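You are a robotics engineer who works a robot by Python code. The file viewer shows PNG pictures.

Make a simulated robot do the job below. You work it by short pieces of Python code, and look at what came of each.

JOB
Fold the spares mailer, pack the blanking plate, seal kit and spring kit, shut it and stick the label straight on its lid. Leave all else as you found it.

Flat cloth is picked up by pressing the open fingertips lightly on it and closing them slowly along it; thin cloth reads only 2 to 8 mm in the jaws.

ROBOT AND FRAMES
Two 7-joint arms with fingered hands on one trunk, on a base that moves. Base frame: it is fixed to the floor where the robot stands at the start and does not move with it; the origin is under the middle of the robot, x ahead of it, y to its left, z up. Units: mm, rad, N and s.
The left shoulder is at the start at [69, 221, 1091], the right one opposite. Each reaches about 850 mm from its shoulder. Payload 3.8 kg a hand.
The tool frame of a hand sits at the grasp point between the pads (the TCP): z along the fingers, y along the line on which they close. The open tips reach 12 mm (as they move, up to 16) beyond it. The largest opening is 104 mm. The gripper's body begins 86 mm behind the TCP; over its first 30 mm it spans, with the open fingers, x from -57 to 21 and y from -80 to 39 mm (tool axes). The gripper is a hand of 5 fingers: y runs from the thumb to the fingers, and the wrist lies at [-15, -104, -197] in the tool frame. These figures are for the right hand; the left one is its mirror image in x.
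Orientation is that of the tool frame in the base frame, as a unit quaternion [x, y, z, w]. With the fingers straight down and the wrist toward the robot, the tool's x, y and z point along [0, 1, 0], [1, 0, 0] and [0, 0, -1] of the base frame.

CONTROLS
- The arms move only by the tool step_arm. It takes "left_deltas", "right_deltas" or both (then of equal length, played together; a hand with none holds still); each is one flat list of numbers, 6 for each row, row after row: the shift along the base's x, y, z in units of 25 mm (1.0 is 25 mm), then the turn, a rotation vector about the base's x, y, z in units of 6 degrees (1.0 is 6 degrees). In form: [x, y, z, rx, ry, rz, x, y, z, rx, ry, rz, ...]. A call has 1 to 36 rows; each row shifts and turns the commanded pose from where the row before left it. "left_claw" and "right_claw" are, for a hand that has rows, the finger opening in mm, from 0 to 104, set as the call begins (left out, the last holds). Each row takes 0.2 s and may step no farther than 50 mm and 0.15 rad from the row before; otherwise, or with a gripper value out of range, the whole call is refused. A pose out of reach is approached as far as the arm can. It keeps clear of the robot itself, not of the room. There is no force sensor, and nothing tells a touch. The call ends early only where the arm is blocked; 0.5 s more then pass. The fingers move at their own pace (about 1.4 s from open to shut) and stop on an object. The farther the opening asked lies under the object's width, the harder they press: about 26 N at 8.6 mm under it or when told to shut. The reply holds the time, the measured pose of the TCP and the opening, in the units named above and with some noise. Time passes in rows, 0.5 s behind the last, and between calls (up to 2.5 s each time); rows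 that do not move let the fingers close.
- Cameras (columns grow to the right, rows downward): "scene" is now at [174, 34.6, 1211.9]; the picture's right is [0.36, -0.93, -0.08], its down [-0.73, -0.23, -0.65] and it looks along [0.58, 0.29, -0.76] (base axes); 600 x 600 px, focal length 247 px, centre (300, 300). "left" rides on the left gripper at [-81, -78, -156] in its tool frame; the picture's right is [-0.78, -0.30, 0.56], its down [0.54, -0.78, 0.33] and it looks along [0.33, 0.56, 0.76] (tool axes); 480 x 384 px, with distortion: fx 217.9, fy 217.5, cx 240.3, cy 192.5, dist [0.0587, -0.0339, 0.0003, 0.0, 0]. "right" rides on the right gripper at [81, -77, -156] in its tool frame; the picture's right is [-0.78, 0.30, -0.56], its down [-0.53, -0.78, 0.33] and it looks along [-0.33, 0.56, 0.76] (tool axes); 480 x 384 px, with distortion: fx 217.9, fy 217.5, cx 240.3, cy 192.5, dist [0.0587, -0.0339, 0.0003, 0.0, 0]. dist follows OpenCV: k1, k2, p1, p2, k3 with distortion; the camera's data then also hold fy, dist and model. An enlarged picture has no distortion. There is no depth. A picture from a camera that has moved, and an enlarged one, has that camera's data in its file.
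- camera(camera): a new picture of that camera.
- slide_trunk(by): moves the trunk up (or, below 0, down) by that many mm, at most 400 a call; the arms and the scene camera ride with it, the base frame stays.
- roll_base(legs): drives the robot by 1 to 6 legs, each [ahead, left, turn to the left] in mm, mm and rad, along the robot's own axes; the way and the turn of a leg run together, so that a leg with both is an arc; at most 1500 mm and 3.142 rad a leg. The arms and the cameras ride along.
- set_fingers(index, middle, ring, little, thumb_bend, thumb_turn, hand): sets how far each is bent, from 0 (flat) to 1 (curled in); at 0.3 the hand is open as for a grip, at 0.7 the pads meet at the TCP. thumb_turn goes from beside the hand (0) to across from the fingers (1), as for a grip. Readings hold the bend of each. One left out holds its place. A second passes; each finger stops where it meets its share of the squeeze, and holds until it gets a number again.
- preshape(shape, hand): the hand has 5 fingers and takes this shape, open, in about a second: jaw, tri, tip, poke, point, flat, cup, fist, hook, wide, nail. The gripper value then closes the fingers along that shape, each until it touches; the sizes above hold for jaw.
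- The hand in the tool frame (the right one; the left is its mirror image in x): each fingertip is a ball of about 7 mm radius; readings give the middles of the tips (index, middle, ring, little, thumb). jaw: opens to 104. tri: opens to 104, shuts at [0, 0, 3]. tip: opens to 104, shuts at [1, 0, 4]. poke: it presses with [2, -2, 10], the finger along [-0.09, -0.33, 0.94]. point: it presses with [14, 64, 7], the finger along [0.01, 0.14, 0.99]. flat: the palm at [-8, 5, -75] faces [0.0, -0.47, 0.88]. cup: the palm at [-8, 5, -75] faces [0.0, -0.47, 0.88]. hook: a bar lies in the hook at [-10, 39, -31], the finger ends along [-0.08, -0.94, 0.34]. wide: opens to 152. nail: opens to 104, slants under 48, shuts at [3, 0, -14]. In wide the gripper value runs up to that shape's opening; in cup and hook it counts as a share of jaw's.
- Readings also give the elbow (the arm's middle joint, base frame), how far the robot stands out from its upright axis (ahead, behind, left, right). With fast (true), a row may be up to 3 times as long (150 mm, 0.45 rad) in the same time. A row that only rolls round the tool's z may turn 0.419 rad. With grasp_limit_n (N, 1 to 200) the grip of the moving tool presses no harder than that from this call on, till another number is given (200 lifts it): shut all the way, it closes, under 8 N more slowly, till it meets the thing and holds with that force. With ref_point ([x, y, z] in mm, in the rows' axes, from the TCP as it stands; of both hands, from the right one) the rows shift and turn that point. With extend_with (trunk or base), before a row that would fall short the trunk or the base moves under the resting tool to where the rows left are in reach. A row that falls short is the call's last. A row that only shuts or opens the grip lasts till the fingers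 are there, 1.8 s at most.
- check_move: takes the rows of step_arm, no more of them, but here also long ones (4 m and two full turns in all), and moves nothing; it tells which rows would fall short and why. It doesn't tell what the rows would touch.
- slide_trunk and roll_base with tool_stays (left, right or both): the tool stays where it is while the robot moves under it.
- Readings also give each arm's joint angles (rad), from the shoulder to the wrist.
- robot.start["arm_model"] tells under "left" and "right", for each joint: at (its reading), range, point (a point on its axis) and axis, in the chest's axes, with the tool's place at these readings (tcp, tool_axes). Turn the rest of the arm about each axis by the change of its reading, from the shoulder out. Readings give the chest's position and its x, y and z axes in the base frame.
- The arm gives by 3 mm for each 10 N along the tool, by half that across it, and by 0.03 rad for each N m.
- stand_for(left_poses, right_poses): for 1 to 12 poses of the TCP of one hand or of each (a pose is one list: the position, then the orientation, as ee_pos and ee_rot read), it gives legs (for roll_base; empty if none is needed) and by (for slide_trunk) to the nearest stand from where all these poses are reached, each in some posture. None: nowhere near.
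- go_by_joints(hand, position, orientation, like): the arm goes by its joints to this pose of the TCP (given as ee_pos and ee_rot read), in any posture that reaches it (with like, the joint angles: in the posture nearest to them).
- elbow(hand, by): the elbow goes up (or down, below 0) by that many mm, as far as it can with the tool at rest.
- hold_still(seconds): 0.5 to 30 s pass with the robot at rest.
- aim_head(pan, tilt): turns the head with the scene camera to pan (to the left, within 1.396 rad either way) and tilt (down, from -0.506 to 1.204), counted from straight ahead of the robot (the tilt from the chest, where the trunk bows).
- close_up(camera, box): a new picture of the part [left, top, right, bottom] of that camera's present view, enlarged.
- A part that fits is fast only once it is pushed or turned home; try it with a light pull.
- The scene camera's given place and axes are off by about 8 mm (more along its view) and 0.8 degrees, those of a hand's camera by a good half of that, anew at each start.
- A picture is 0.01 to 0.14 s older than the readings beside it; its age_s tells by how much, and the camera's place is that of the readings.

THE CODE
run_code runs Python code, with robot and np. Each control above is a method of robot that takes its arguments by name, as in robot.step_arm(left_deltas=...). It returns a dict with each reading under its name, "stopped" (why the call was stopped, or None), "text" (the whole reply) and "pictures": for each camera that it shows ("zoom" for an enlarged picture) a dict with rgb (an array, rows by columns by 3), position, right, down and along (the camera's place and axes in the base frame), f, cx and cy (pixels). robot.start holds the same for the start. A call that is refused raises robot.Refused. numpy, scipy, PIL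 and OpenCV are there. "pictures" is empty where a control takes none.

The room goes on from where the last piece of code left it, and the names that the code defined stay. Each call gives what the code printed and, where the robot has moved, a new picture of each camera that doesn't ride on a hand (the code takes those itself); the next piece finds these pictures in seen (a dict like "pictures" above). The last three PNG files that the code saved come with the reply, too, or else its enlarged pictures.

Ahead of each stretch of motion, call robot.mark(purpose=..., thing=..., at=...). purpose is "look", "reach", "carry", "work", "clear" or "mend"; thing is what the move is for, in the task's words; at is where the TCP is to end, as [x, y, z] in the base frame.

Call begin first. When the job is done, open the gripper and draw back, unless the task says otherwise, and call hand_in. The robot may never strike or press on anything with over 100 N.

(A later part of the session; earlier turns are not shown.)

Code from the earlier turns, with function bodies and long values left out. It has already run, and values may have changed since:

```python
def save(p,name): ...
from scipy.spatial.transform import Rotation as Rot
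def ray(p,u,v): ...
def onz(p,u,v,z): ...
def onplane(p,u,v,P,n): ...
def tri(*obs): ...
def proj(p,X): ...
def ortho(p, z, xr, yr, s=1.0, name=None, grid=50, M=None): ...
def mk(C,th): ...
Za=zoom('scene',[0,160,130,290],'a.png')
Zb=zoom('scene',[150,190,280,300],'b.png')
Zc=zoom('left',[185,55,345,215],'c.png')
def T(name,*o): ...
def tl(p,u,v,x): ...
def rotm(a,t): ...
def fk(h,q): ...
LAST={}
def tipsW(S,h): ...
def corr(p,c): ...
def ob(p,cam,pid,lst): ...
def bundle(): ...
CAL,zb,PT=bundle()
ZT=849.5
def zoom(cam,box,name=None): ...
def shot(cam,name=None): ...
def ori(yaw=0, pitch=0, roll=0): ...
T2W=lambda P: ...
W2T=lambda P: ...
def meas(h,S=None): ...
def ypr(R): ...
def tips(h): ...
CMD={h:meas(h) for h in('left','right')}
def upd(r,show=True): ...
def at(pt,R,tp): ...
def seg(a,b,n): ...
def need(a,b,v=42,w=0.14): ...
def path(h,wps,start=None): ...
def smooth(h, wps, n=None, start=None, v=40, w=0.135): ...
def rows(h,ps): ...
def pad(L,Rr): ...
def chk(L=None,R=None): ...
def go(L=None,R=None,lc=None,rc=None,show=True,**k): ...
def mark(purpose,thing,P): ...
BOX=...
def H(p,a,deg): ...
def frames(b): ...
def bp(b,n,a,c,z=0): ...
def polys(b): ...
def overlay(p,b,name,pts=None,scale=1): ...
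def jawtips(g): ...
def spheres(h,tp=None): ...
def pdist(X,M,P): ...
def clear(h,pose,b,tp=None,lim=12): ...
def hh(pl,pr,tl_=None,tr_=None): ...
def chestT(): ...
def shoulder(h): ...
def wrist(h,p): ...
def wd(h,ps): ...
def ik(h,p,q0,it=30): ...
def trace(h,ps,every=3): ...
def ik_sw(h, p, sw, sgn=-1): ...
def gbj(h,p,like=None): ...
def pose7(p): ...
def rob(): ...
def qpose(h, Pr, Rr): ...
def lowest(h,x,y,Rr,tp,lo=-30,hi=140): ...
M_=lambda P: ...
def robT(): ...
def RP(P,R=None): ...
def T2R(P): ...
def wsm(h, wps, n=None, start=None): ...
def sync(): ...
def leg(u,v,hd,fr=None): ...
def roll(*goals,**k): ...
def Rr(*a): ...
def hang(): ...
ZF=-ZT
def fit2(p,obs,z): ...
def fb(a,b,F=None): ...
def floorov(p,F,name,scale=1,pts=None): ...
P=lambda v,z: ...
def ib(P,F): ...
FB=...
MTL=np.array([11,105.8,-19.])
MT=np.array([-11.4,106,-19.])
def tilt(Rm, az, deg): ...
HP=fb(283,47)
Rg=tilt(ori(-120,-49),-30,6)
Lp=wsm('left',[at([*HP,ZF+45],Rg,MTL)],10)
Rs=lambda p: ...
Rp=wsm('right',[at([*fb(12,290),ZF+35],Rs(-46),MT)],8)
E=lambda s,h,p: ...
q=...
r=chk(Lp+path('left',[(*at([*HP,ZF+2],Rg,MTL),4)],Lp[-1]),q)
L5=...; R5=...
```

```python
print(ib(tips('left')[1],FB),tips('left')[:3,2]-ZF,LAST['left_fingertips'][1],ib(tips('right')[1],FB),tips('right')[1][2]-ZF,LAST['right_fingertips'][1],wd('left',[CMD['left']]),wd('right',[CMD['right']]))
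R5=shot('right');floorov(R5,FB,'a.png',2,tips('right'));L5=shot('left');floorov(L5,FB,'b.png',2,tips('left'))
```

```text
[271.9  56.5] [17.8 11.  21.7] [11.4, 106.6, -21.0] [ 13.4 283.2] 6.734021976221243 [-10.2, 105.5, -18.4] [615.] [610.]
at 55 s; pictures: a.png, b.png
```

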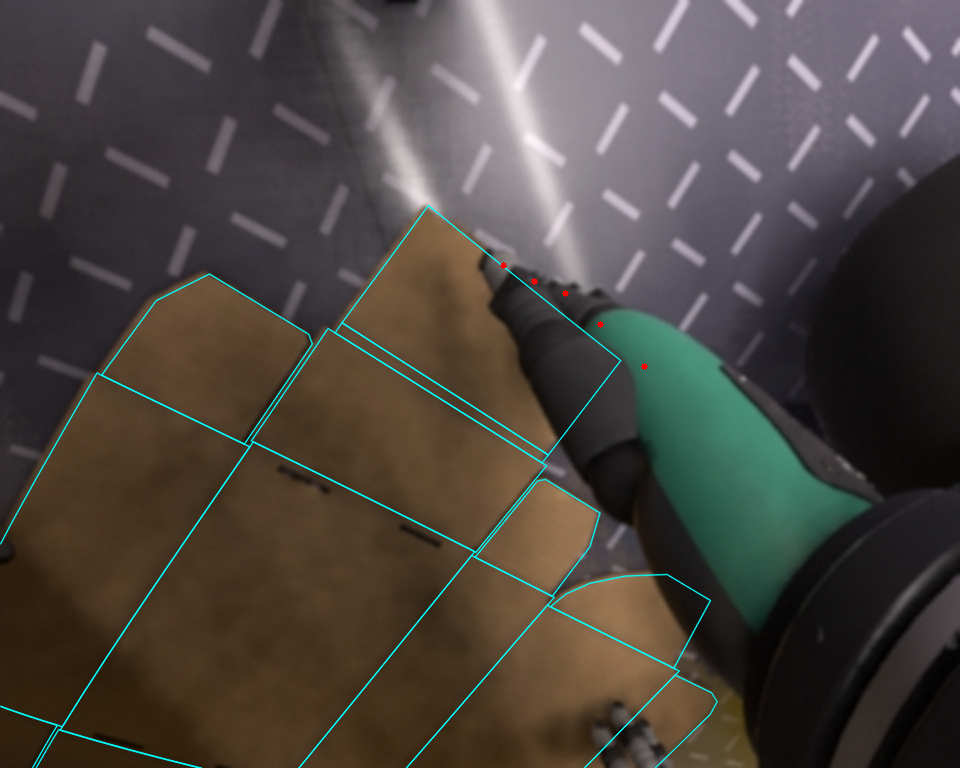

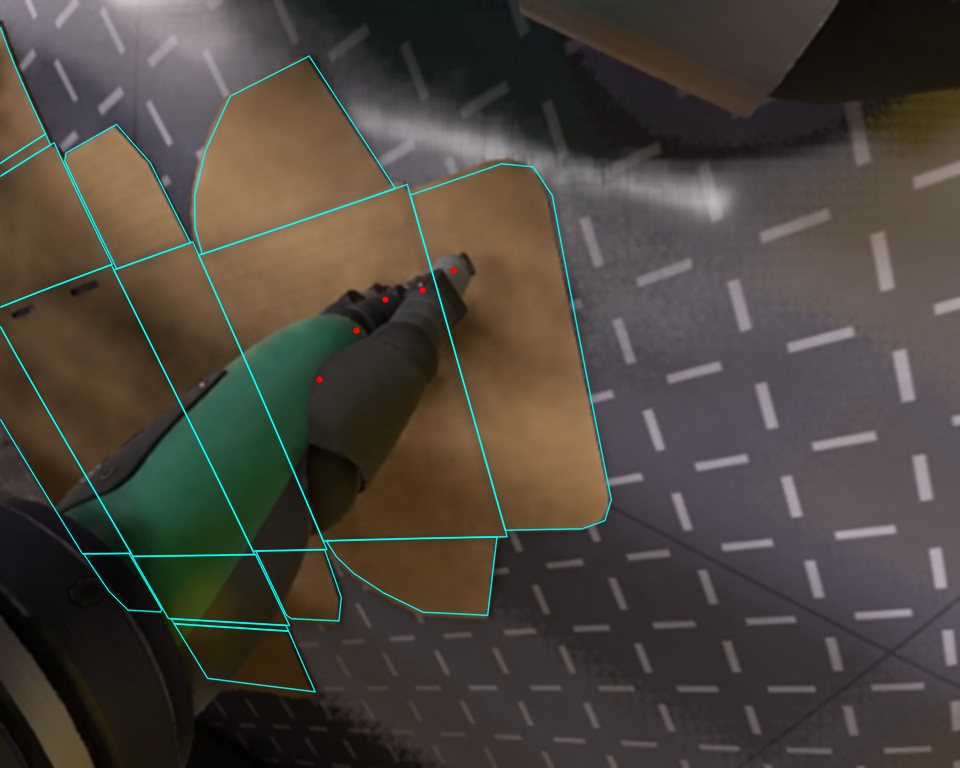

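```python
for xy,tl_ in[((318,140),8),((318,140),5),((315,150),6)]:
    HP=RP([*xy,0])[:2];Rg=tilt(ori(-125,-49.5),-27,tl_)
    q=path('left',[(*at([*HP,ZF+20],Rg,MTL),3),(*at([*HP,ZF+4.5],Rg,MTL),3)]);t=robot.check_move(left_deltas=rows('left',q))['text'].split('\n')[0][:130];print(ib(HP,FB),wd('left',q),t)
    if 'fall short' not in t: break
go(q)
print(ib(tips('left')[1],FB),tips('left')[:3,2]-ZF,LAST['left_fingertips'][1],ypr(Rg),LAST['left_joint angles'])
```

```text
[316.8  35.1] [608. 601. 595. 600. 605. 610.] left hand would fall short: row 5, 6 (row 5: the arm would meet the robot's body; short by 5.0 mm and 0.0 rad; no clear posture re
[316.8  35.1] [609. 603. 597. 602. 607. 612.] every row is in reach
t 56.8 stopped None
  left [ -37.3  282.4 -776. ] [-118.8  -47.6    8.7] err [ 3.6 -2.1  1.1] grip 0.0 elbow [-201.   309.6 -266.9]
  right [ -14.6 -140.4 -780.4] [-143.   -46.1   -0.1] err [-1.1 -0.2  0.1] grip 0.0 elbow [-150.1 -218.2 -248.1]
[316.8  31.5] [17.9  8.5 20.5] [7.4, 102.1, -14.5] [-119.1  -49.9    7.7] [0.606, 0.148, -0.948, 0.593, -0.147, -0.487, -1.094]
at 57 s; pictures: scene
```

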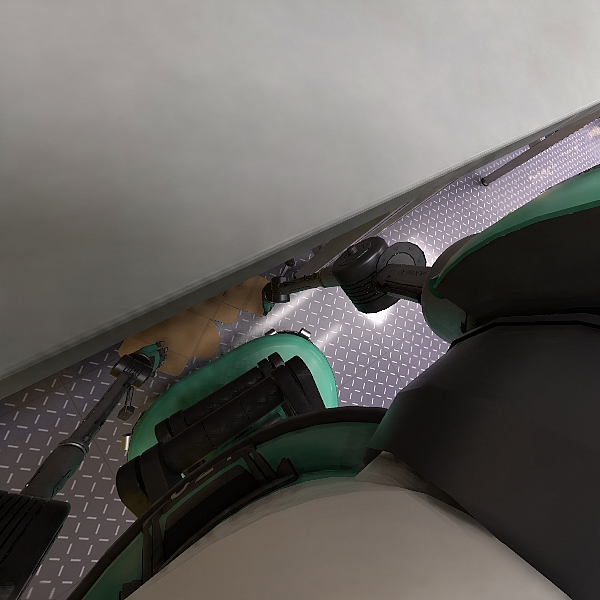

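```python
go(None,path('right',[(*E(s,h,p),n) for s,h,p,n in[(5,6,-46,2),(9,21,-53,1),(15,45,-60.5,1),(25,70,-67,1)]]))
print(ib(tips('right')[1],FB),tips('right')[1][2]-ZF,LAST['right_fingertips'][1],ib(tips('left')[1],FB))
R5=shot('right');floorov(R5,FB,'a.png',2,tips('right'));L5=shot('left');floorov(L5,FB,'b.png',2,tips('left'));D7=zoom('scene',[190,240,310,360],'c.png')
```

```text
t 58.6 stopped None
  left [ -36.7  287.9 -776.2] [-119.   -48.     8.5] err [4.1 3.4 0.9] grip 0.0 elbow [-201.9  310.7 -269.5]
  right [ -11.7 -140.8 -688.4] [-142.3  -67.9    0.8] err [0.4 1.1 1. ] grip 0.0 elbow [-263.9 -304.6 -225.5]
[ 12.1 252.7] 69.60143074776443 [-11.2, 106.4, -19.0] [317.   32.5]
at 59 s; pictures: scene, a.png, b.png, c.png
```

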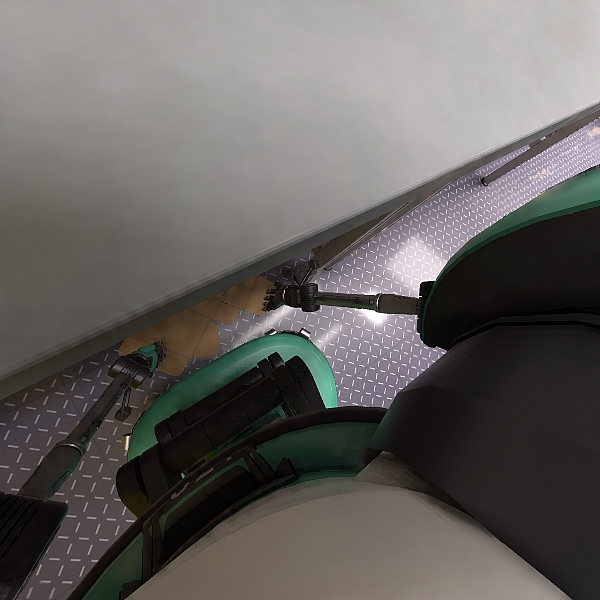

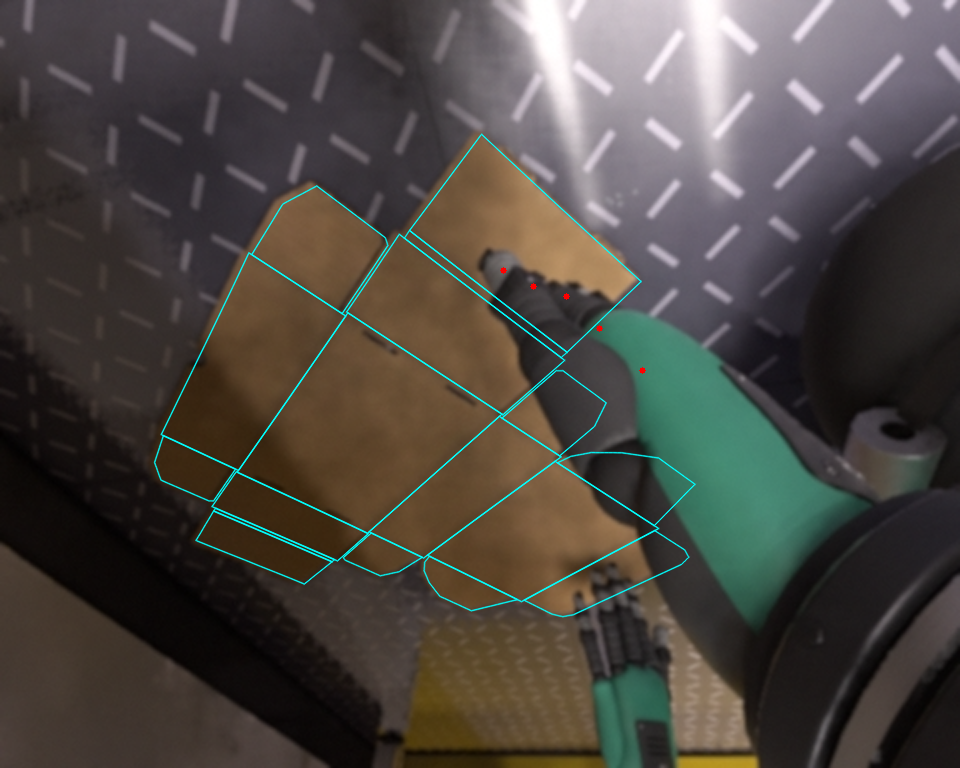

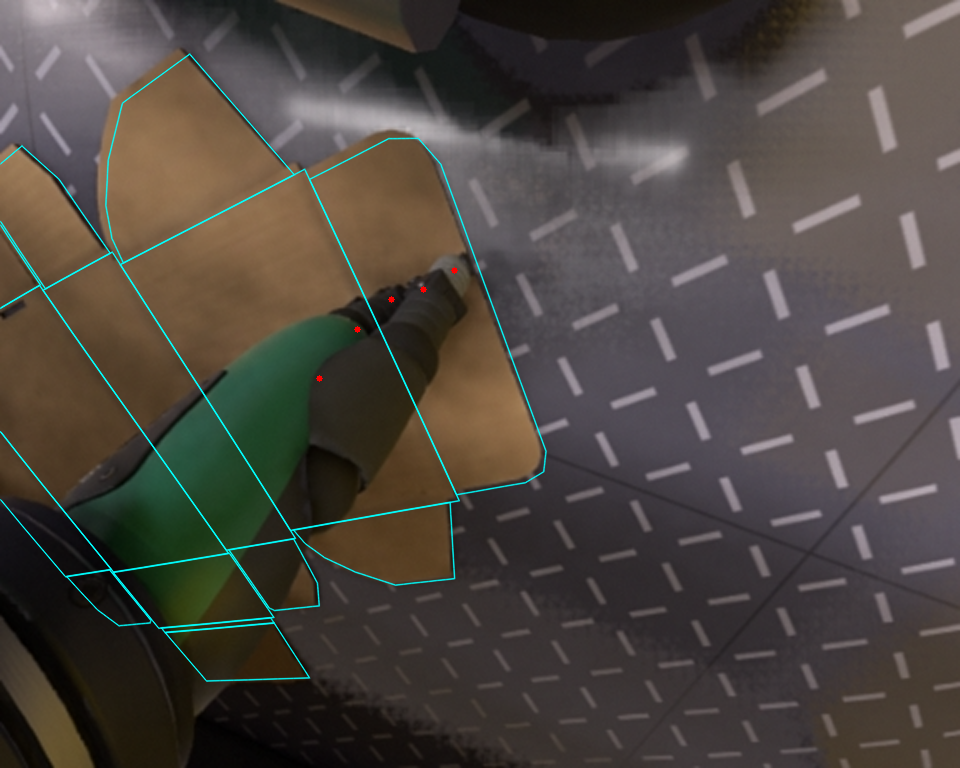

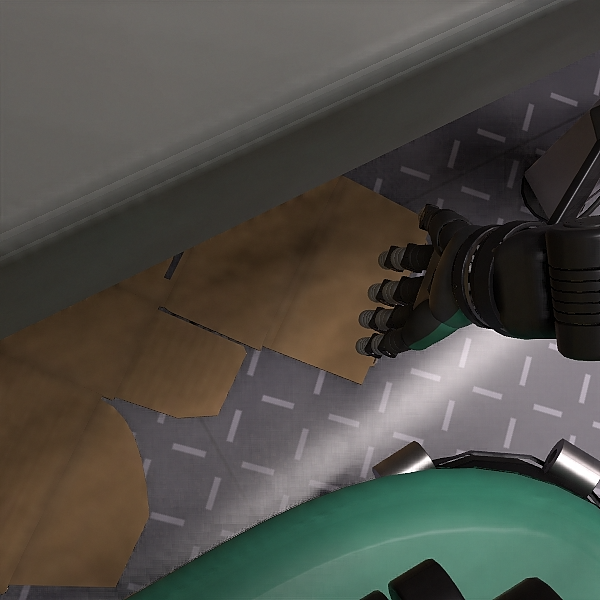

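```python
def give(h):
    P,R=meas(h);Pc,Rc=CMD[h];rv=Rc.T@Rot.from_matrix(R@Rc.T).as_rotvec();return (Rc.T@(P-Pc)).round(1),(np.degrees(rv)*100).round()
print(give('left'),give('right'))
P0,R0c=CMD['left'];ex=R0c[:,0].copy();ex[2]=0;ex/=np.linalg.norm(ex);print(ex,ib(tips('left')[1]-14*ex,FB))
go(path('left',[(P0-14*ex,R0c,3)]),show=False);print(give('left'),ib(tips('left')[1],FB),tips('left')[1][2]-ZF,LAST['left_fingertips'][1])
upd(robot.hold_still(seconds=0.5),False);print(give('left'),ib(tips('left')[1],FB),tips('left')[1][2]-ZF,LAST['left_fingertips'][1])
print(R0c.round(2)*100)
L5=shot('left');floorov(L5,FB,'b.png',2,tips('left'))
```

```text
(array([ 1.5, -3.9,  3.5]), array([-193.,   70.,  -35.])) (array([-0.6, -1.3,  0.5]), array([ 91.,  26., -22.]))
[ 0.8 -0.6  0. ] [330.3  36.8]
(array([ 5.6, -3.1,  1.6]), array([-54.,  52., -37.])) [317.2  31.3] 8.549537693811544 [19.9, 104.6, -18.3]
(array([ 7.1, -3.9,  0.9]), array([ -71.,   51., -101.])) [316.   32.5] 11.12003635329961 [18.3, 104.8, -20.1]
[[ 82. -31.  49.]
 [-57. -56.  60.]
 [  9. -77. -64.]]
at 60 s; pictures: scene, b.png
```

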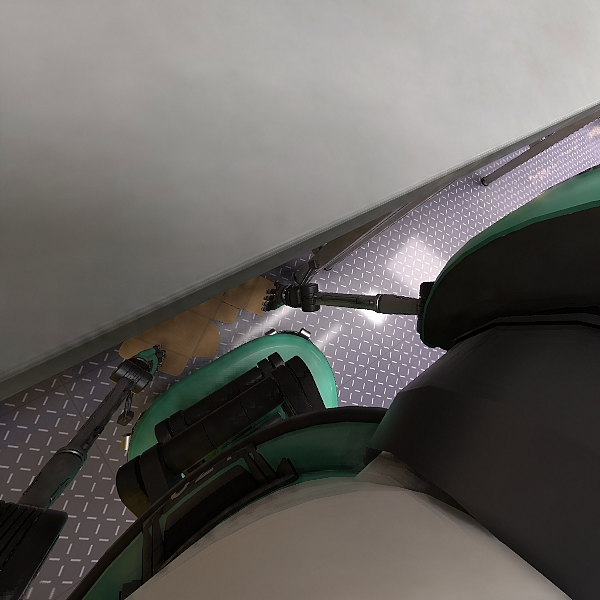

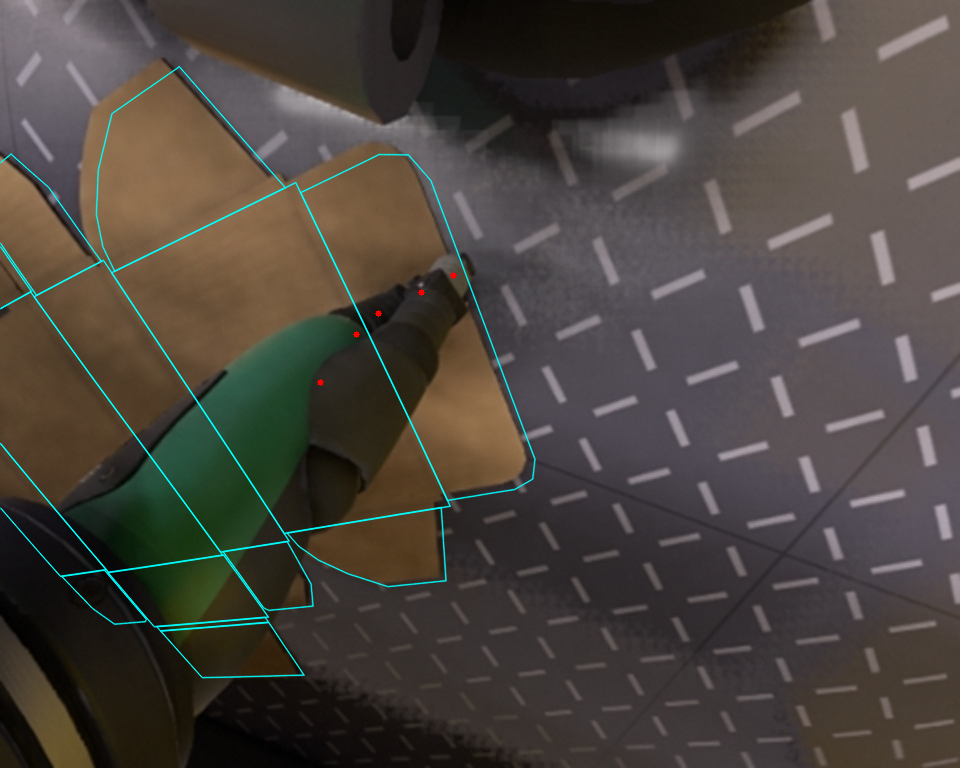

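```python
E=lambda s,h,p:at([*fb(16,280-s),ZF+h],Rs(p),MT)
for pe in(-64,-61,-58):
    W=[(-9,22,-50,3),(-8,4,-47.5,2),(6,4,-48,3),(18,4,pe,5),(21,9,pe-1,2),(24,18,pe-3,2),(30,42,pe-6,2),(41,70,pe-10,2)]
    q=path('right',[(*E(s,h,p),n) for s,h,p,n in W]);print(pe,wd('right',q),robot.check_move(right_deltas=rows('right',q))['text'].split('\n')[0][:150])
print(T2R(wrist('right',E(18,4,-64))),T2R(wrist('left',CMD['left'])))
```

```text
-64 [563. 576. 591. 601. 611. 612. 612. 613. 611. 610. 610. 611. 612. 610. 608. 605. 602. 592. 582. 572. 561.] every row is in reach
-61 [563. 576. 591. 601. 611. 612. 612. 613. 611. 610. 610. 610. 610. 608. 606. 603. 599. 589. 579. 568. 557.] every row is in reach
-58 [563. 576. 591. 601. 611. 612. 612. 613. 612. 611. 610. 610. 610. 608. 605. 601. 598. 587. 576. 565. 553.] every row is in reach
[ 263.3 -275.9  271.3] [289.3 156.5 279.4]
at 60 s; pictures: scene
```

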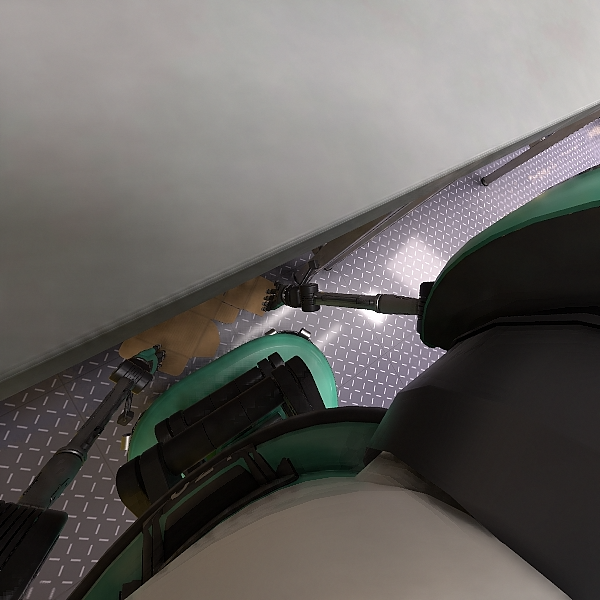

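```python
def rep():
    t=tips('right')[1];print('R tip',ib(t,FB),round(t[2]-ZF,1),LAST['right_fingertips'][1],give('right'),'| L',ib(tips('left')[1],FB),round(tips('left')[1][2]-ZF,1),LAST['left_fingertips'][1],give('left'))
go(path('left',[(P0+2*ex,R0c,3)]),path('right',[(*E(-9,22,-50),3),(*E(-8,4.5,-47.5),3)]),show=False);rep()
go(None,path('right',[(*E(7,4.5,-48),4)]),show=False);rep();Ga=zoom('right',[170,70,310,182],'a.png')
go(None,path('right',[(*E(17,4.5,-65),7)]),show=False);rep();Gb=zoom('right',[170,40,310,152],'b.png')
R5=shot('right');floorov(R5,FB,'c.png',2,tips('right'))
```

```text
R tip [ 15.7 288.3] 6.8 [-11.2, 104.6, -18.2] (array([-0.4, -0.1, -2.2]), array([-13., -16., -26.])) | L [316.6  32.6] 8.8 [2.6, 105.6, -19.7] (array([ 6.6, -3.9,  3.2]), array([-194.,   40.,  -73.]))
R tip [ 13.5 282.9] 7.6 [-9.7, 110.2, -23.6] (array([ 0.9,  0.2, -4.8]), array([-6., 28., -2.])) | L [315.3  33.4] 9.3 [5.4, 107.8, -22.3] (array([ 4.8, -5.6,  4.5]), array([-178.,   50.,  -75.]))
R tip [ 12.7 282.2] 7.6 [-8.7, 106.2, -20.2] (array([ 0.1,  6.9, -9.5]), array([-431.,  -11.,  -25.])) | L [292.9  34.7] 9.5 [24.7, 108.0, -22.9] (array([ 6.5,  0.6, -1. ]), array([-110.,   83.,  -70.]))
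at 65 s; pictures: scene, a.png, b.png, c.png
```

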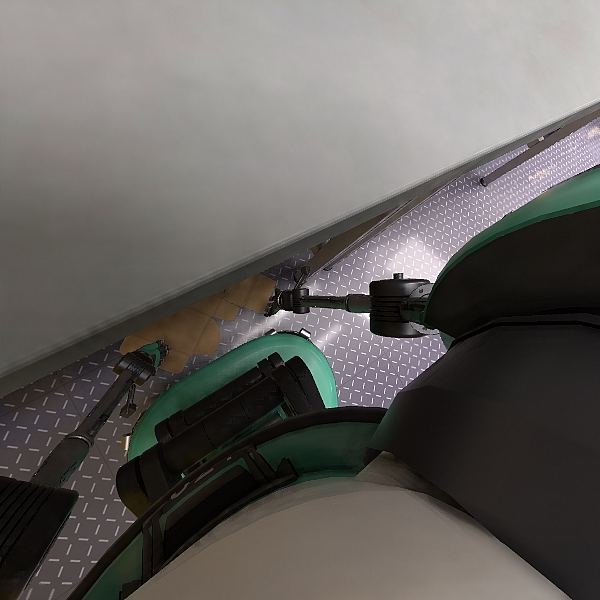

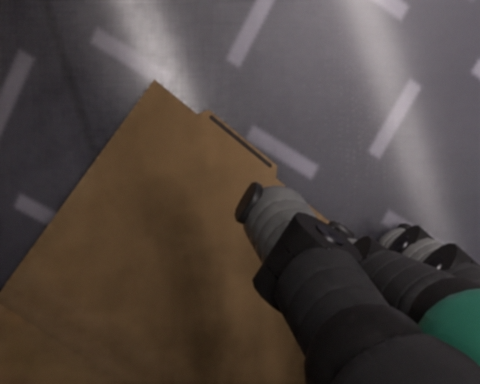

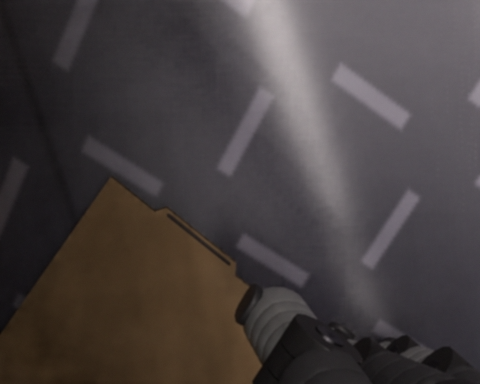

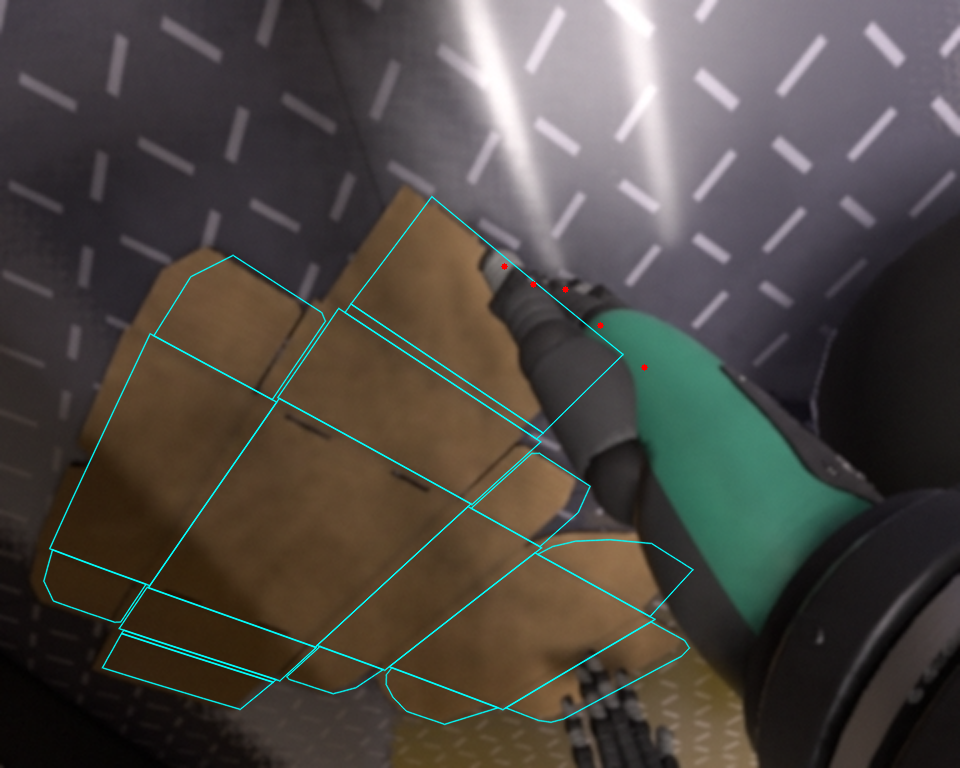

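```python
print(T2R(W2T(LAST['chest position'])),LAST['chest axes'],LAST['trunk travel left (down, up)'],robT())
for h in('left','right'): print(h,T2R(shoulder(h)),LAST[h+'_joint angles'],wd(h,[meas(h),CMD[h]]),T2R(wrist(h,meas(h))),T2R(wrist(h,CMD[h])))
for h in('left','right'):
    A,cc=chestT();P,R,_,_=fk(h,LAST[h+'_joint angles']);print('fk-meas',A@P+cc-meas(h)[0],np.degrees(Rot.from_matrix((A@R)@meas(h)[1].T).as_rotvec()))
G5=zoom('right',[90,110,290,270],'a.png');L5=shot('left');floorov(L5,FB,'b.png',2,tips('left'));D7=zoom('scene',[110,240,310,400]);floorov(D7,FB,'c.png',1.5)
```

```text
[118.1   1.7 892. ] [[0.8163, 0.2761, -0.5075], [-0.3211, 0.947, -0.0013], [0.4802, 0.164, 0.8617]] [-1.0, 455.0] (array([-393. ,   68.7, -849.5]), np.float64(-0.004357887130916949))
left [152.2 222.6 871.7] [0.627, 0.11, -0.951, 0.529, -0.204, -0.475, -1.04] [614. 615.] [305.5 149.3 281.7] [302.1 148.2 279.4]
right [ 152.6 -219.6  872.3] [0.559, 0.401, -1.098, 0.653, -0.017, 0.063, -2.611] [607. 614.] [ 261.  -277.1  277.9] [ 259.4 -278.5  270.5]
fk-meas [1.8 0.1 0.3] [-0.1 -0.  -0. ]
fk-meas [1.7 2.5 0.8] [ 0.1 -0.1 -0.1]
at 65 s; pictures: a.png, b.png, c.png
```

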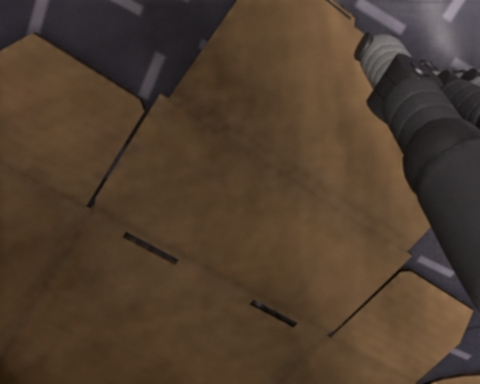

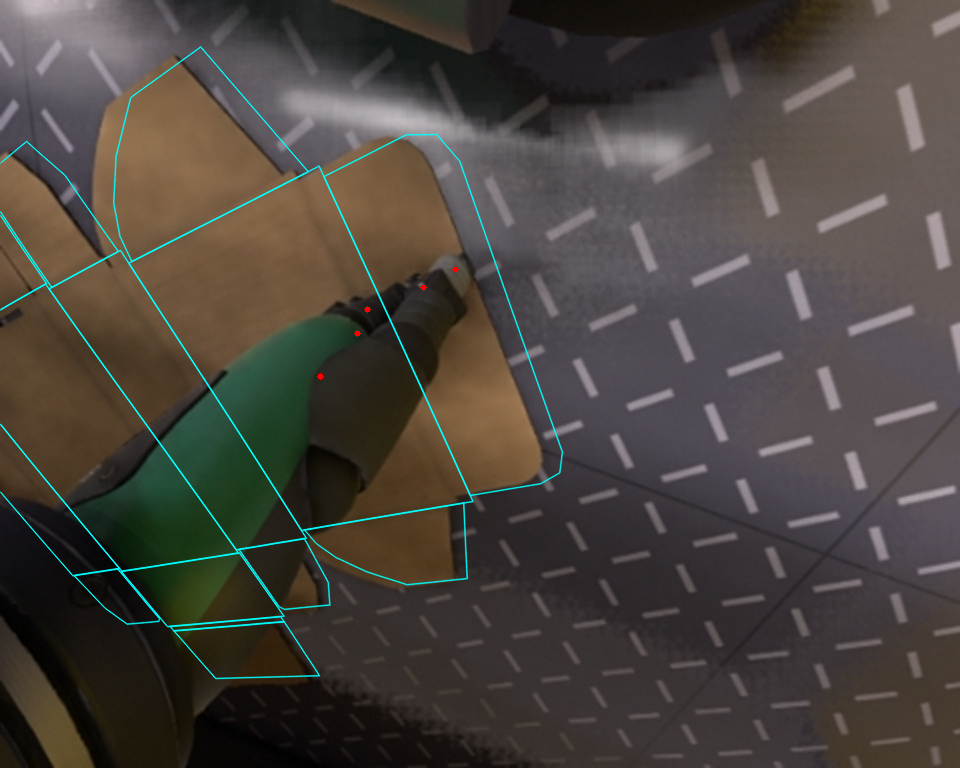

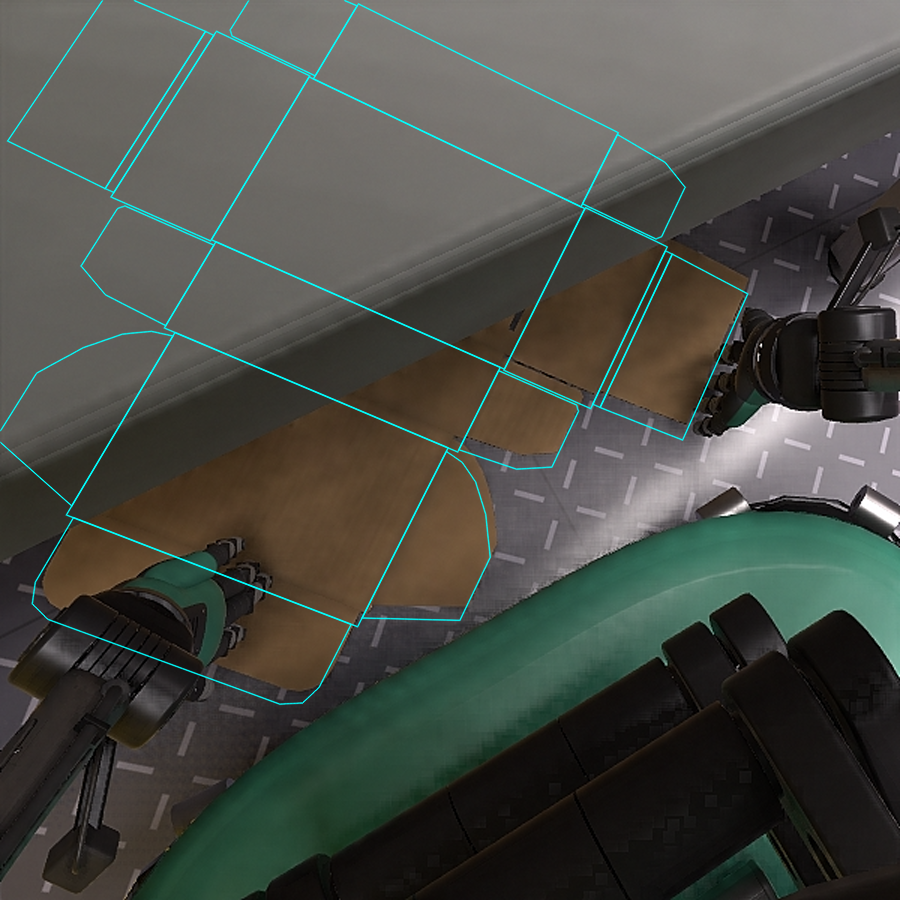

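```python
FB=fit2(G5,[('Ls1',150,248),('Ls2',273,314),((-77,116),91,205),((77,116),331,335),('LeF',35,33),('Lbe',473,312)],ZF+2.7)
def rep():
    t=tips('right')[1];print('R tip',ib(t,FB),round(t[2]-ZF,1),LAST['right_fingertips'][1],give('right'),'pitch',ypr(meas('right')[1])[1].round(1),'q6',LAST['right_joint angles'][5],'| L',ib(tips('left')[1],FB),LAST['left_fingertips'][1])
rep()
E=lambda s,h,p:at([*fb(16,280-s),ZF+h],Rs(p),MT)
go(None,path('right',[(*E(-6,12,-56),3),(*E(-6,8,-47),4)]),show=False);rep()
go(None,path('right',[(*E(-3,7.4,-47),2),(*E(5,7.2,-47),4)]),show=False);rep()
```

```text
fit [152.5 -32.6] 127.4 scale0.993 res [0.9 1.  1.7 2.4 1.8 1.3]
R tip [ 25.9 283.1] 7.6 [-8.7, 106.2, -20.2] (array([ 0.1,  6.9, -9.5]), array([-431.,  -11.,  -25.])) pitch -60.7 q6 0.063 | L [304.6  33.9] [24.7, 108.0, -22.9]
R tip [ 15.5 281.9] 5.5 [-10.8, 104.7, -17.4] (array([0. , 0.1, 1.1]), array([112.,  15.,   4.])) pitch -48.1 q6 -0.086 | L [309.6  33.8] [8.1, 104.9, -18.4]
R tip [ 16.4 279.6] 6.1 [-11.3, 109.3, -24.6] (array([-0.4,  0.3,  1.1]), array([99.,  8.,  7.])) pitch -48.0 q6 -0.056 | L [310.2  32.4] [10.1, 105.1, -18.9]
at 69 s; pictures: scene
```

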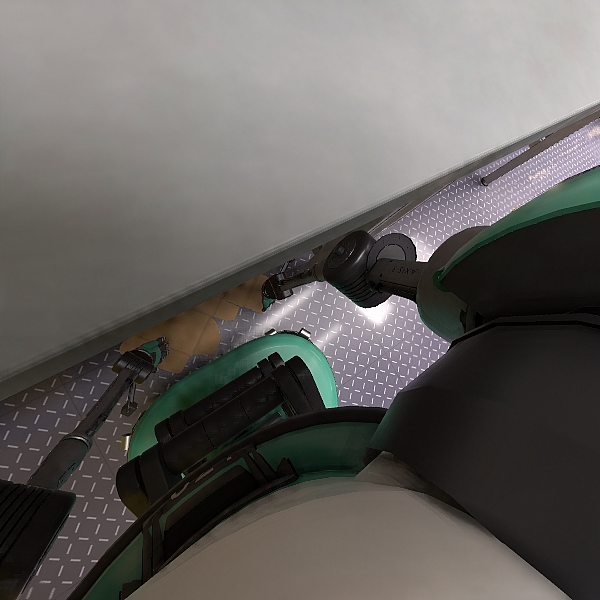

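```python
go(None,path('right',[(*E(s,h,p),n) for s,h,p,n in[(6,8.4,-53,3),(7,9.8,-58,3),(8,14,-61,2),(10,24,-64,2),(15,42,-67,2)]]),show=False);rep()
R5=shot('right');floorov(R5,FB,'a.png',2,tips('right'));D7=zoom('scene',[190,240,310,360]);floorov(D7,FB,'b.png',1.5)
```

```text
R tip [ 15.8 263.3] 42.6 [-11.3, 105.6, -19.4] (array([-0.4, -1.1,  0.2]), array([ 84.,  -8., -24.])) pitch -67.8 q6 0.082 | L [310.6  32.8] [10.3, 106.0, -18.5]
at 72 s; pictures: scene, a.png, b.png
```

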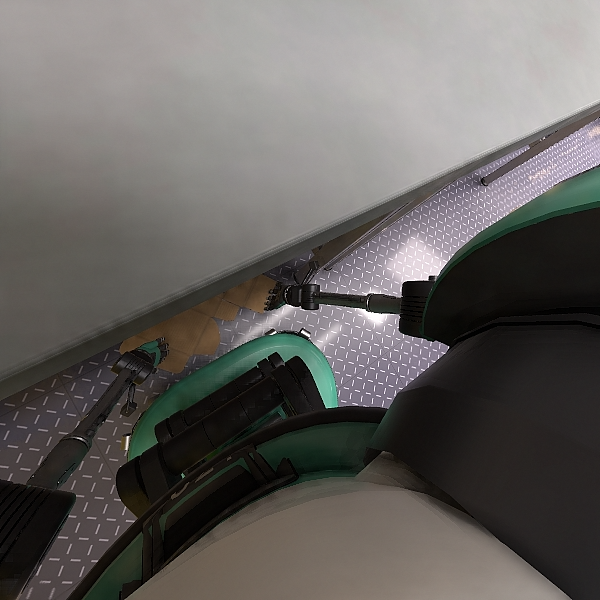

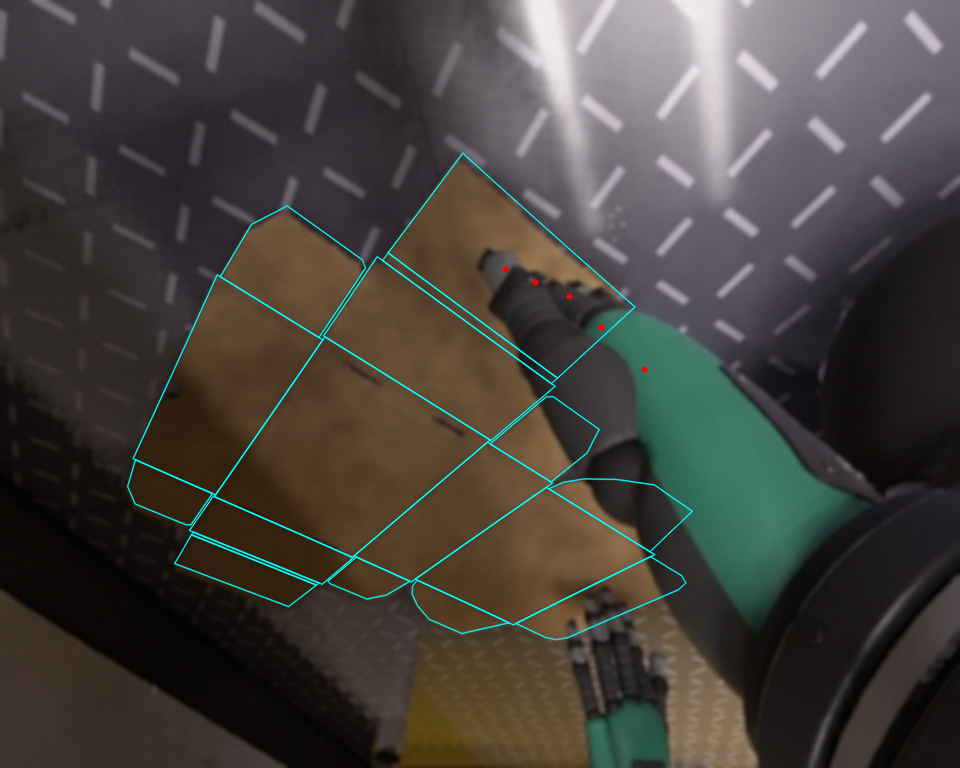

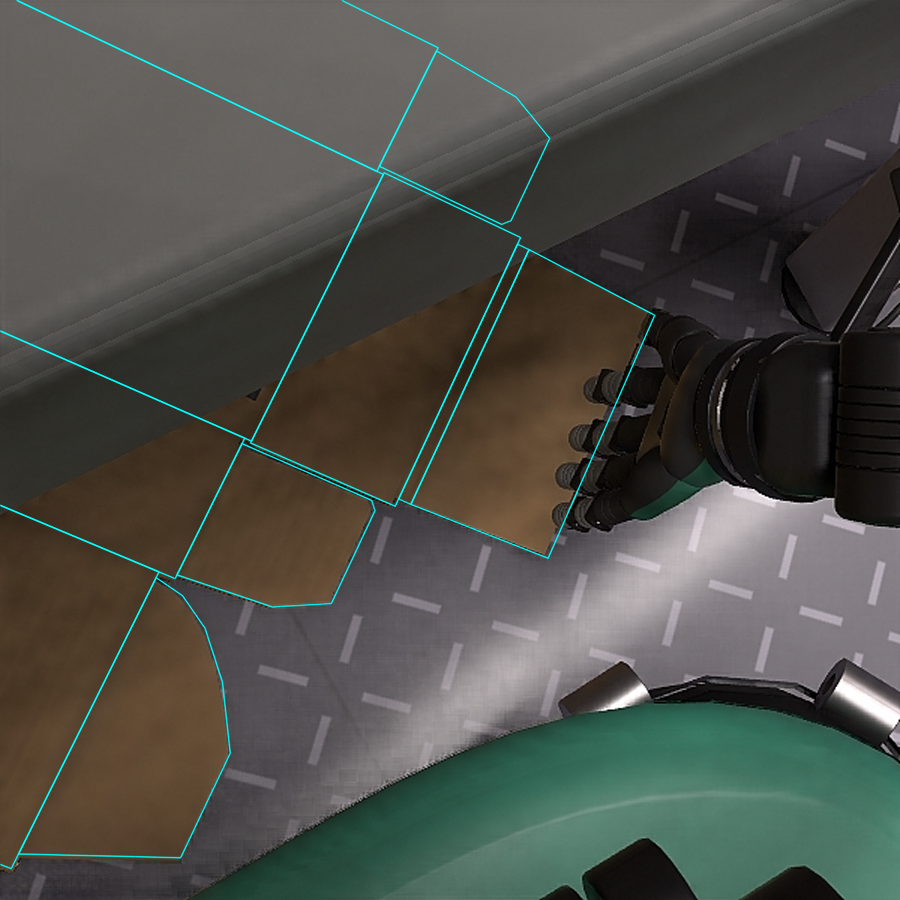

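```python
cZb=corr(Zb,CAL['scene']);cZc=corr(Zc,CAL['left']);cZa=corr(Za,CAL['scene'])
def T(name,*o):
    X,e=tri(*o);X=W2T(X);print(name,X,e);return X
sk=np.array([T('seal FL',(cZb,54,479),(cZc,323,374)),T('seal FR',(cZb,261,460),(cZc,414,248)),T('seal BR',(cZb,276,381),(cZc,337,213)),T('seal BL',(cZb,86,399),(cZc,253,328))])
for w in(16,18,20):
    a=np.array([W2T(onz(cZb,*uv,ZT+w)) for uv in[(54,479),(261,460),(276,381),(86,399)]]);print(w,a.mean(0),[np.linalg.norm(a[i]-a[(i+1)%4]).round(1) for i in range(4)],np.degrees(np.arctan2(*(a[2]+a[3]-a[0]-a[1])[1::-1])))
print('bottom',W2T(onz(cZb,72,503,ZT)),W2T(onz(cZb,266,486,ZT)),W2T(onz(cZb,285,404,ZT)));print(a)
pl=np.array([T('plate FL',(cZb,394,319),(cZc,335,134)),T('plate FR',(cZb,504,326),(cZc,403,67)),T('plate BR',(cZb,546,237),(cZc,334,28)),T('plate BL',(cZb,445,232),(cZc,276,88))])
lab=np.array([T('label FL',(cZb,46,292),(cZc,213,277)),T('label FR',(cZb,214,285),(cZc,301,167)),T('label BR',(cZb,281,144),(cZc,186,107)),T('label BL',(cZb,133,151),(cZc,115,191))])
T('peel R',(cZb,257,249),(cZc,284,137));T('disp bot FR',(cZb,333,365),(cZc,327,188));T('disp bot FL',(cZb,107,373),(cZc,219,317));
```

```text
seal FL [-99.3 551.9  19.7] [1.6, 1.6]
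seal FR [-85.1 464.2  13. ] [2.5, 2.5]
seal BR [-32.5 470.6  15.8] [0.7, 0.7]
seal BL [-43.5 559.6  18.3] [0.3, 0.3]
16 [-62.7 512.4  16. ] [np.float64(93.6), np.float64(54.0), np.float64(91.8), np.float64(53.8)] 8.104323302867991
18 [-64.9 510.7  18. ] [np.float64(93.1), np.float64(53.7), np.float64(91.2), np.float64(53.5)] 8.104323302868082
20 [-67.1 509.1  20. ] [np.float64(92.5), np.float64(53.4), np.float64(90.7), np.float64(53.2)] 8.104323302868062
bottom [-93.4 555.1   0. ] [-85.5 465.5   0. ] [-30.  472.3   0. ]
[[-97.7 551.4  20. ]
 [-89.2 459.3  20. ]
 [-36.4 467.7  20. ]
 [-45.  558.   20. ]]
plate FL [ 14.9 424.5  12.5] [1.5, 1.5]
plate FR [  6.5 367.1  12.6] [1.2, 1.2]
plate BR [ 80.2 355.1  13.6] [0.7, 0.7]
plate BL [ 89.  411.8  13.3] [0.9, 0.9]
label FL [-39.9 550.4  76.2] [0.8, 0.8]
label FR [-37.4 475.   75.3] [0.2, 0.2]
label BR [ 74.8 476.4  77. ] [0.5, 0.5]
label BL [ 71.6 550.2  80.7] [1.0, 1.0]
peel R [-11.2 464.1  74.2] [0.8, 0.8]
disp bot FR [ -1.7 455.5  -0.2] [0.2, 0.2]
disp bot FL [ -6.2 570.8   3.6] [0.2, 0.2]
at 72 s; pictures: none, as the robot has not moved
```

```python
mark('mend','seal kit, to lift the fallen blank with',[-112,520,120])
Lp=wsm('left',[at(tips('left')[1]+[8,5,40],CMD['left'][1],MTL),at(RP([345,270,200]),ori(-60,-35),MTL)],9)
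Rp=wsm('right',[at(RP([330,-290,200]),ori(150,-40),MT)],9)
r=chk(Lp,Rp)
if 'fall short' not in r['text']:
    go(Lp,Rp,show=False)
    roll((-600,170,0))
    r=upd(robot.slide_trunk(by=230),False);sync();upd(r)
    upd(robot.aim_head(pan=0.25,tilt=0.7),False)
    print(shoulder('left'),shoulder('right'),LAST['left_joint angles'],LAST['right_joint angles'])
```

```text
check 10 rows: every row is in reach
left fingertips at the last pose, as now bent (base frame): [[492.0, 259.0, 209.0], [514.0, 270.0, 199.0], [525.0, 289.0, 209.0], [529.0, 313.0, 230.0], [462.0, 246.0, 251.0]]
right fingertips at the last pose, as now bent (base frame): [[681.0, -291.0, 208.0], [677.0, -267.0, 199.0], [685.0, -246.0, 208.0], [697.0, -226.0, 232.0], [686.0, -320.0, 252.0]]
t 76.4 stopped None
  left [-309.7  519.9 -602.1] [-59.7 -36.3   0.2] err [0. 0. 0.] grip 0.0 elbow [-531.6  580.5 -185. ]
  right [-195.3 -174.8 -596.2] [149.9 -40.8  -0.3] err [0. 0. 0.] grip 0.0 elbow [-446.8 -272.4 -169. ]
robot [-602.3  172.8] 0.1 [423.0, 359.0, 488.0, 521.0]
t 79.7 stopped None
  left [-308.9  519.5 -373.1] [-59.7 -36.2   0.3] err [0. 0. 0.] grip 0.0 elbow [-529.7  549.9   60.7]
  right [-193.6 -173.4 -368.1] [150.1 -40.6  -0.3] err [0. 0. 0.] grip 0.0 elbow [-457.7 -212.    72.9]
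[-550.1  391.6  304. ] [-550.7  -50.6  304. ] [0.117, 0.632, -0.579, 1.237, 0.648, -0.935, -0.77] [0.449, 0.667, -1.005, 1.089, 0.782, -0.838, -2.178]
at 81 s; pictures: scene
```

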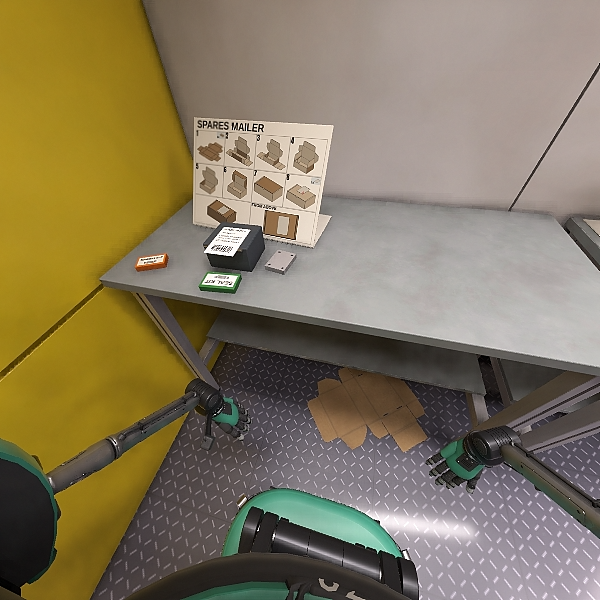

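```python
RLh=ori(0,60);zL=RLh[:,2];zR=np.array([0,1.,0]);RRh=np.c_[np.cross(zL,zR),zL,zR]
HO=np.array([10,300,180.])
Lp=wsm('left',[((-250,560,-130),ori(-25,-15)),((-210,545,50),ori(0,0)),((-130,520,115),ori(8,2))],18)
Rp=wsm('right',[((-240,-190,-110),ori(95,-10)),((-215,-110,75),ori(70,5,35)),((-40,120,200),RRh)],len(Lp))
J=jawtips(104)
print(wd('left',Lp),wd('right',Rp));print(min(clear('right',p,dict(BOX,u=5000),J,999)['table'][1] for p in Rp),min(clear('left',p,dict(BOX,u=5000),J,999)['table'][1] for p in Lp))
trace('right',Rp,6);r=chk(Lp,Rp)
if 'fall short' not in r['text']:
    upd(robot.preshape(shape='jaw',hand='left'),False);upd(robot.preshape(shape='jaw',hand='right'),False)
    go(Lp,Rp,lc=104,rc=60)
    K1=zoom('scene',[180,210,300,330],'a.png');K2=shot('left','b.png')
```

```text
[523. 506. 489. 473. 457. 441. 425. 409. 393. 374. 353. 333. 314. 300. 293. 297. 312. 333.] [538. 517. 499. 483. 471. 460. 451. 442. 436. 437. 444. 455. 465. 472. 472. 471. 468. 464. 460. 455. 450. 445. 439. 434. 429. 424. 421. 419.]
45.1 39.0
0 [  41.   78.  -94.  125.   88.  -92. -211.] err0.000 elbow [-472. -239.   93.] wd [538.]
6 [  26.  127.  -60.  172.  160. -114. -165.] err0.000 elbow [-514. -324.  204.] wd [451.]
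12 [  58.  118.  -47.  165.  204. -161.  -92.] err0.000 elbow [-474. -316.  204.] wd [465.]
18 [  65.  111.  -46.  167.  229. -139.  -14.] err0.000 elbow [-458. -307.  195.] wd [460.]
24 [ 80. 102. -65. 182. 211. -80.  76.] err0.000 elbow [-428. -290.  187.] wd [429.]
27 [101.  96. -91. 186. 171. -52. 149.] err0.000 elbow [-397. -277.  198.] wd [419.]
check 28 rows: every row is in reach
left fingertips at the last pose, as now bent (base frame): [[460.0, 445.0, 990.0], [463.0, 469.0, 989.0], [444.0, 485.0, 993.0], [415.0, 494.0, 1002.0], [441.0, 401.0, 1014.0]]
right fingertips at the last pose, as now bent (base frame): [[676.0, 71.0, 1014.0], [675.0, 72.0, 989.0], [659.0, 62.0, 974.0], [636.0, 40.0, 966.0], [668.0, 41.0, 1057.0]]
t 89.4 stopped None
  left [-130.9  519.5  116.2] [8.  1.8 0.1] err [-0.9 -0.5  1.2] grip 101.4 elbow [-527.2  682.9  281.4]
  right [-39.7 118.  201.9] [  0.1 -29.9  90. ] err [ 0.3 -2.   1.9] grip 60.0 elbow [-396.5 -279.6  201.7]
at 89 s; pictures: scene, a.png, b.png
```

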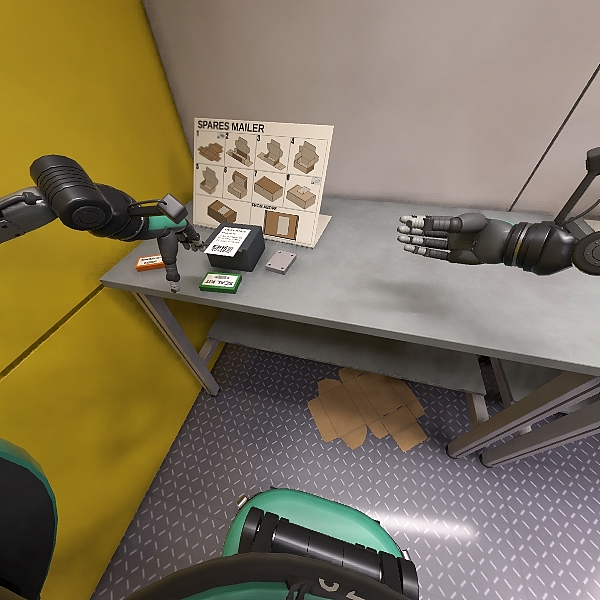

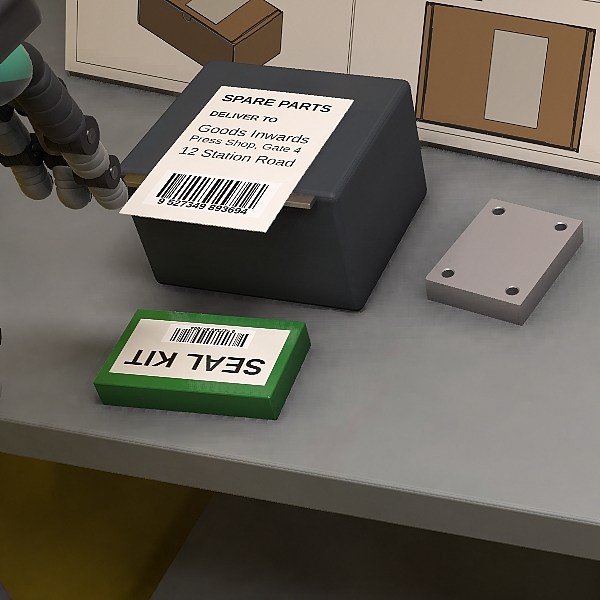

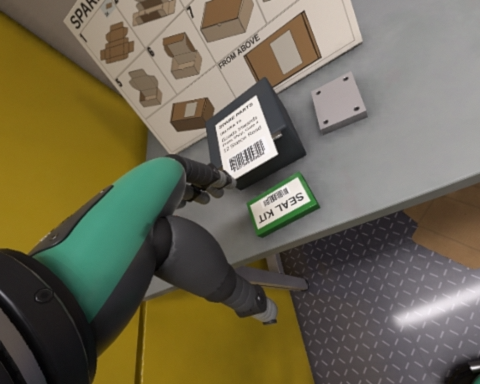

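```python
K3=zoom('left',[200,60,380,250],'a.png');K4=zoom('scene',[125,235,185,295],'b.png')
print(LAST['left_fingertips'],LAST['right_fingertips'])
```

```text
[[-6.0, 58.9, 3.6], [11.2, 59.6, 4.8], [27.7, 60.2, 0.9], [43.0, 57.2, -19.6], [-1.0, -60.1, 0.0]] [[5.1, 37.2, 3.9], [-11.4, 36.9, 4.6], [-28.3, 38.1, 0.5], [-42.9, 40.2, -12.0], [0.7, -38.2, 2.5]]
at 89 s; pictures: a.png, b.png
```

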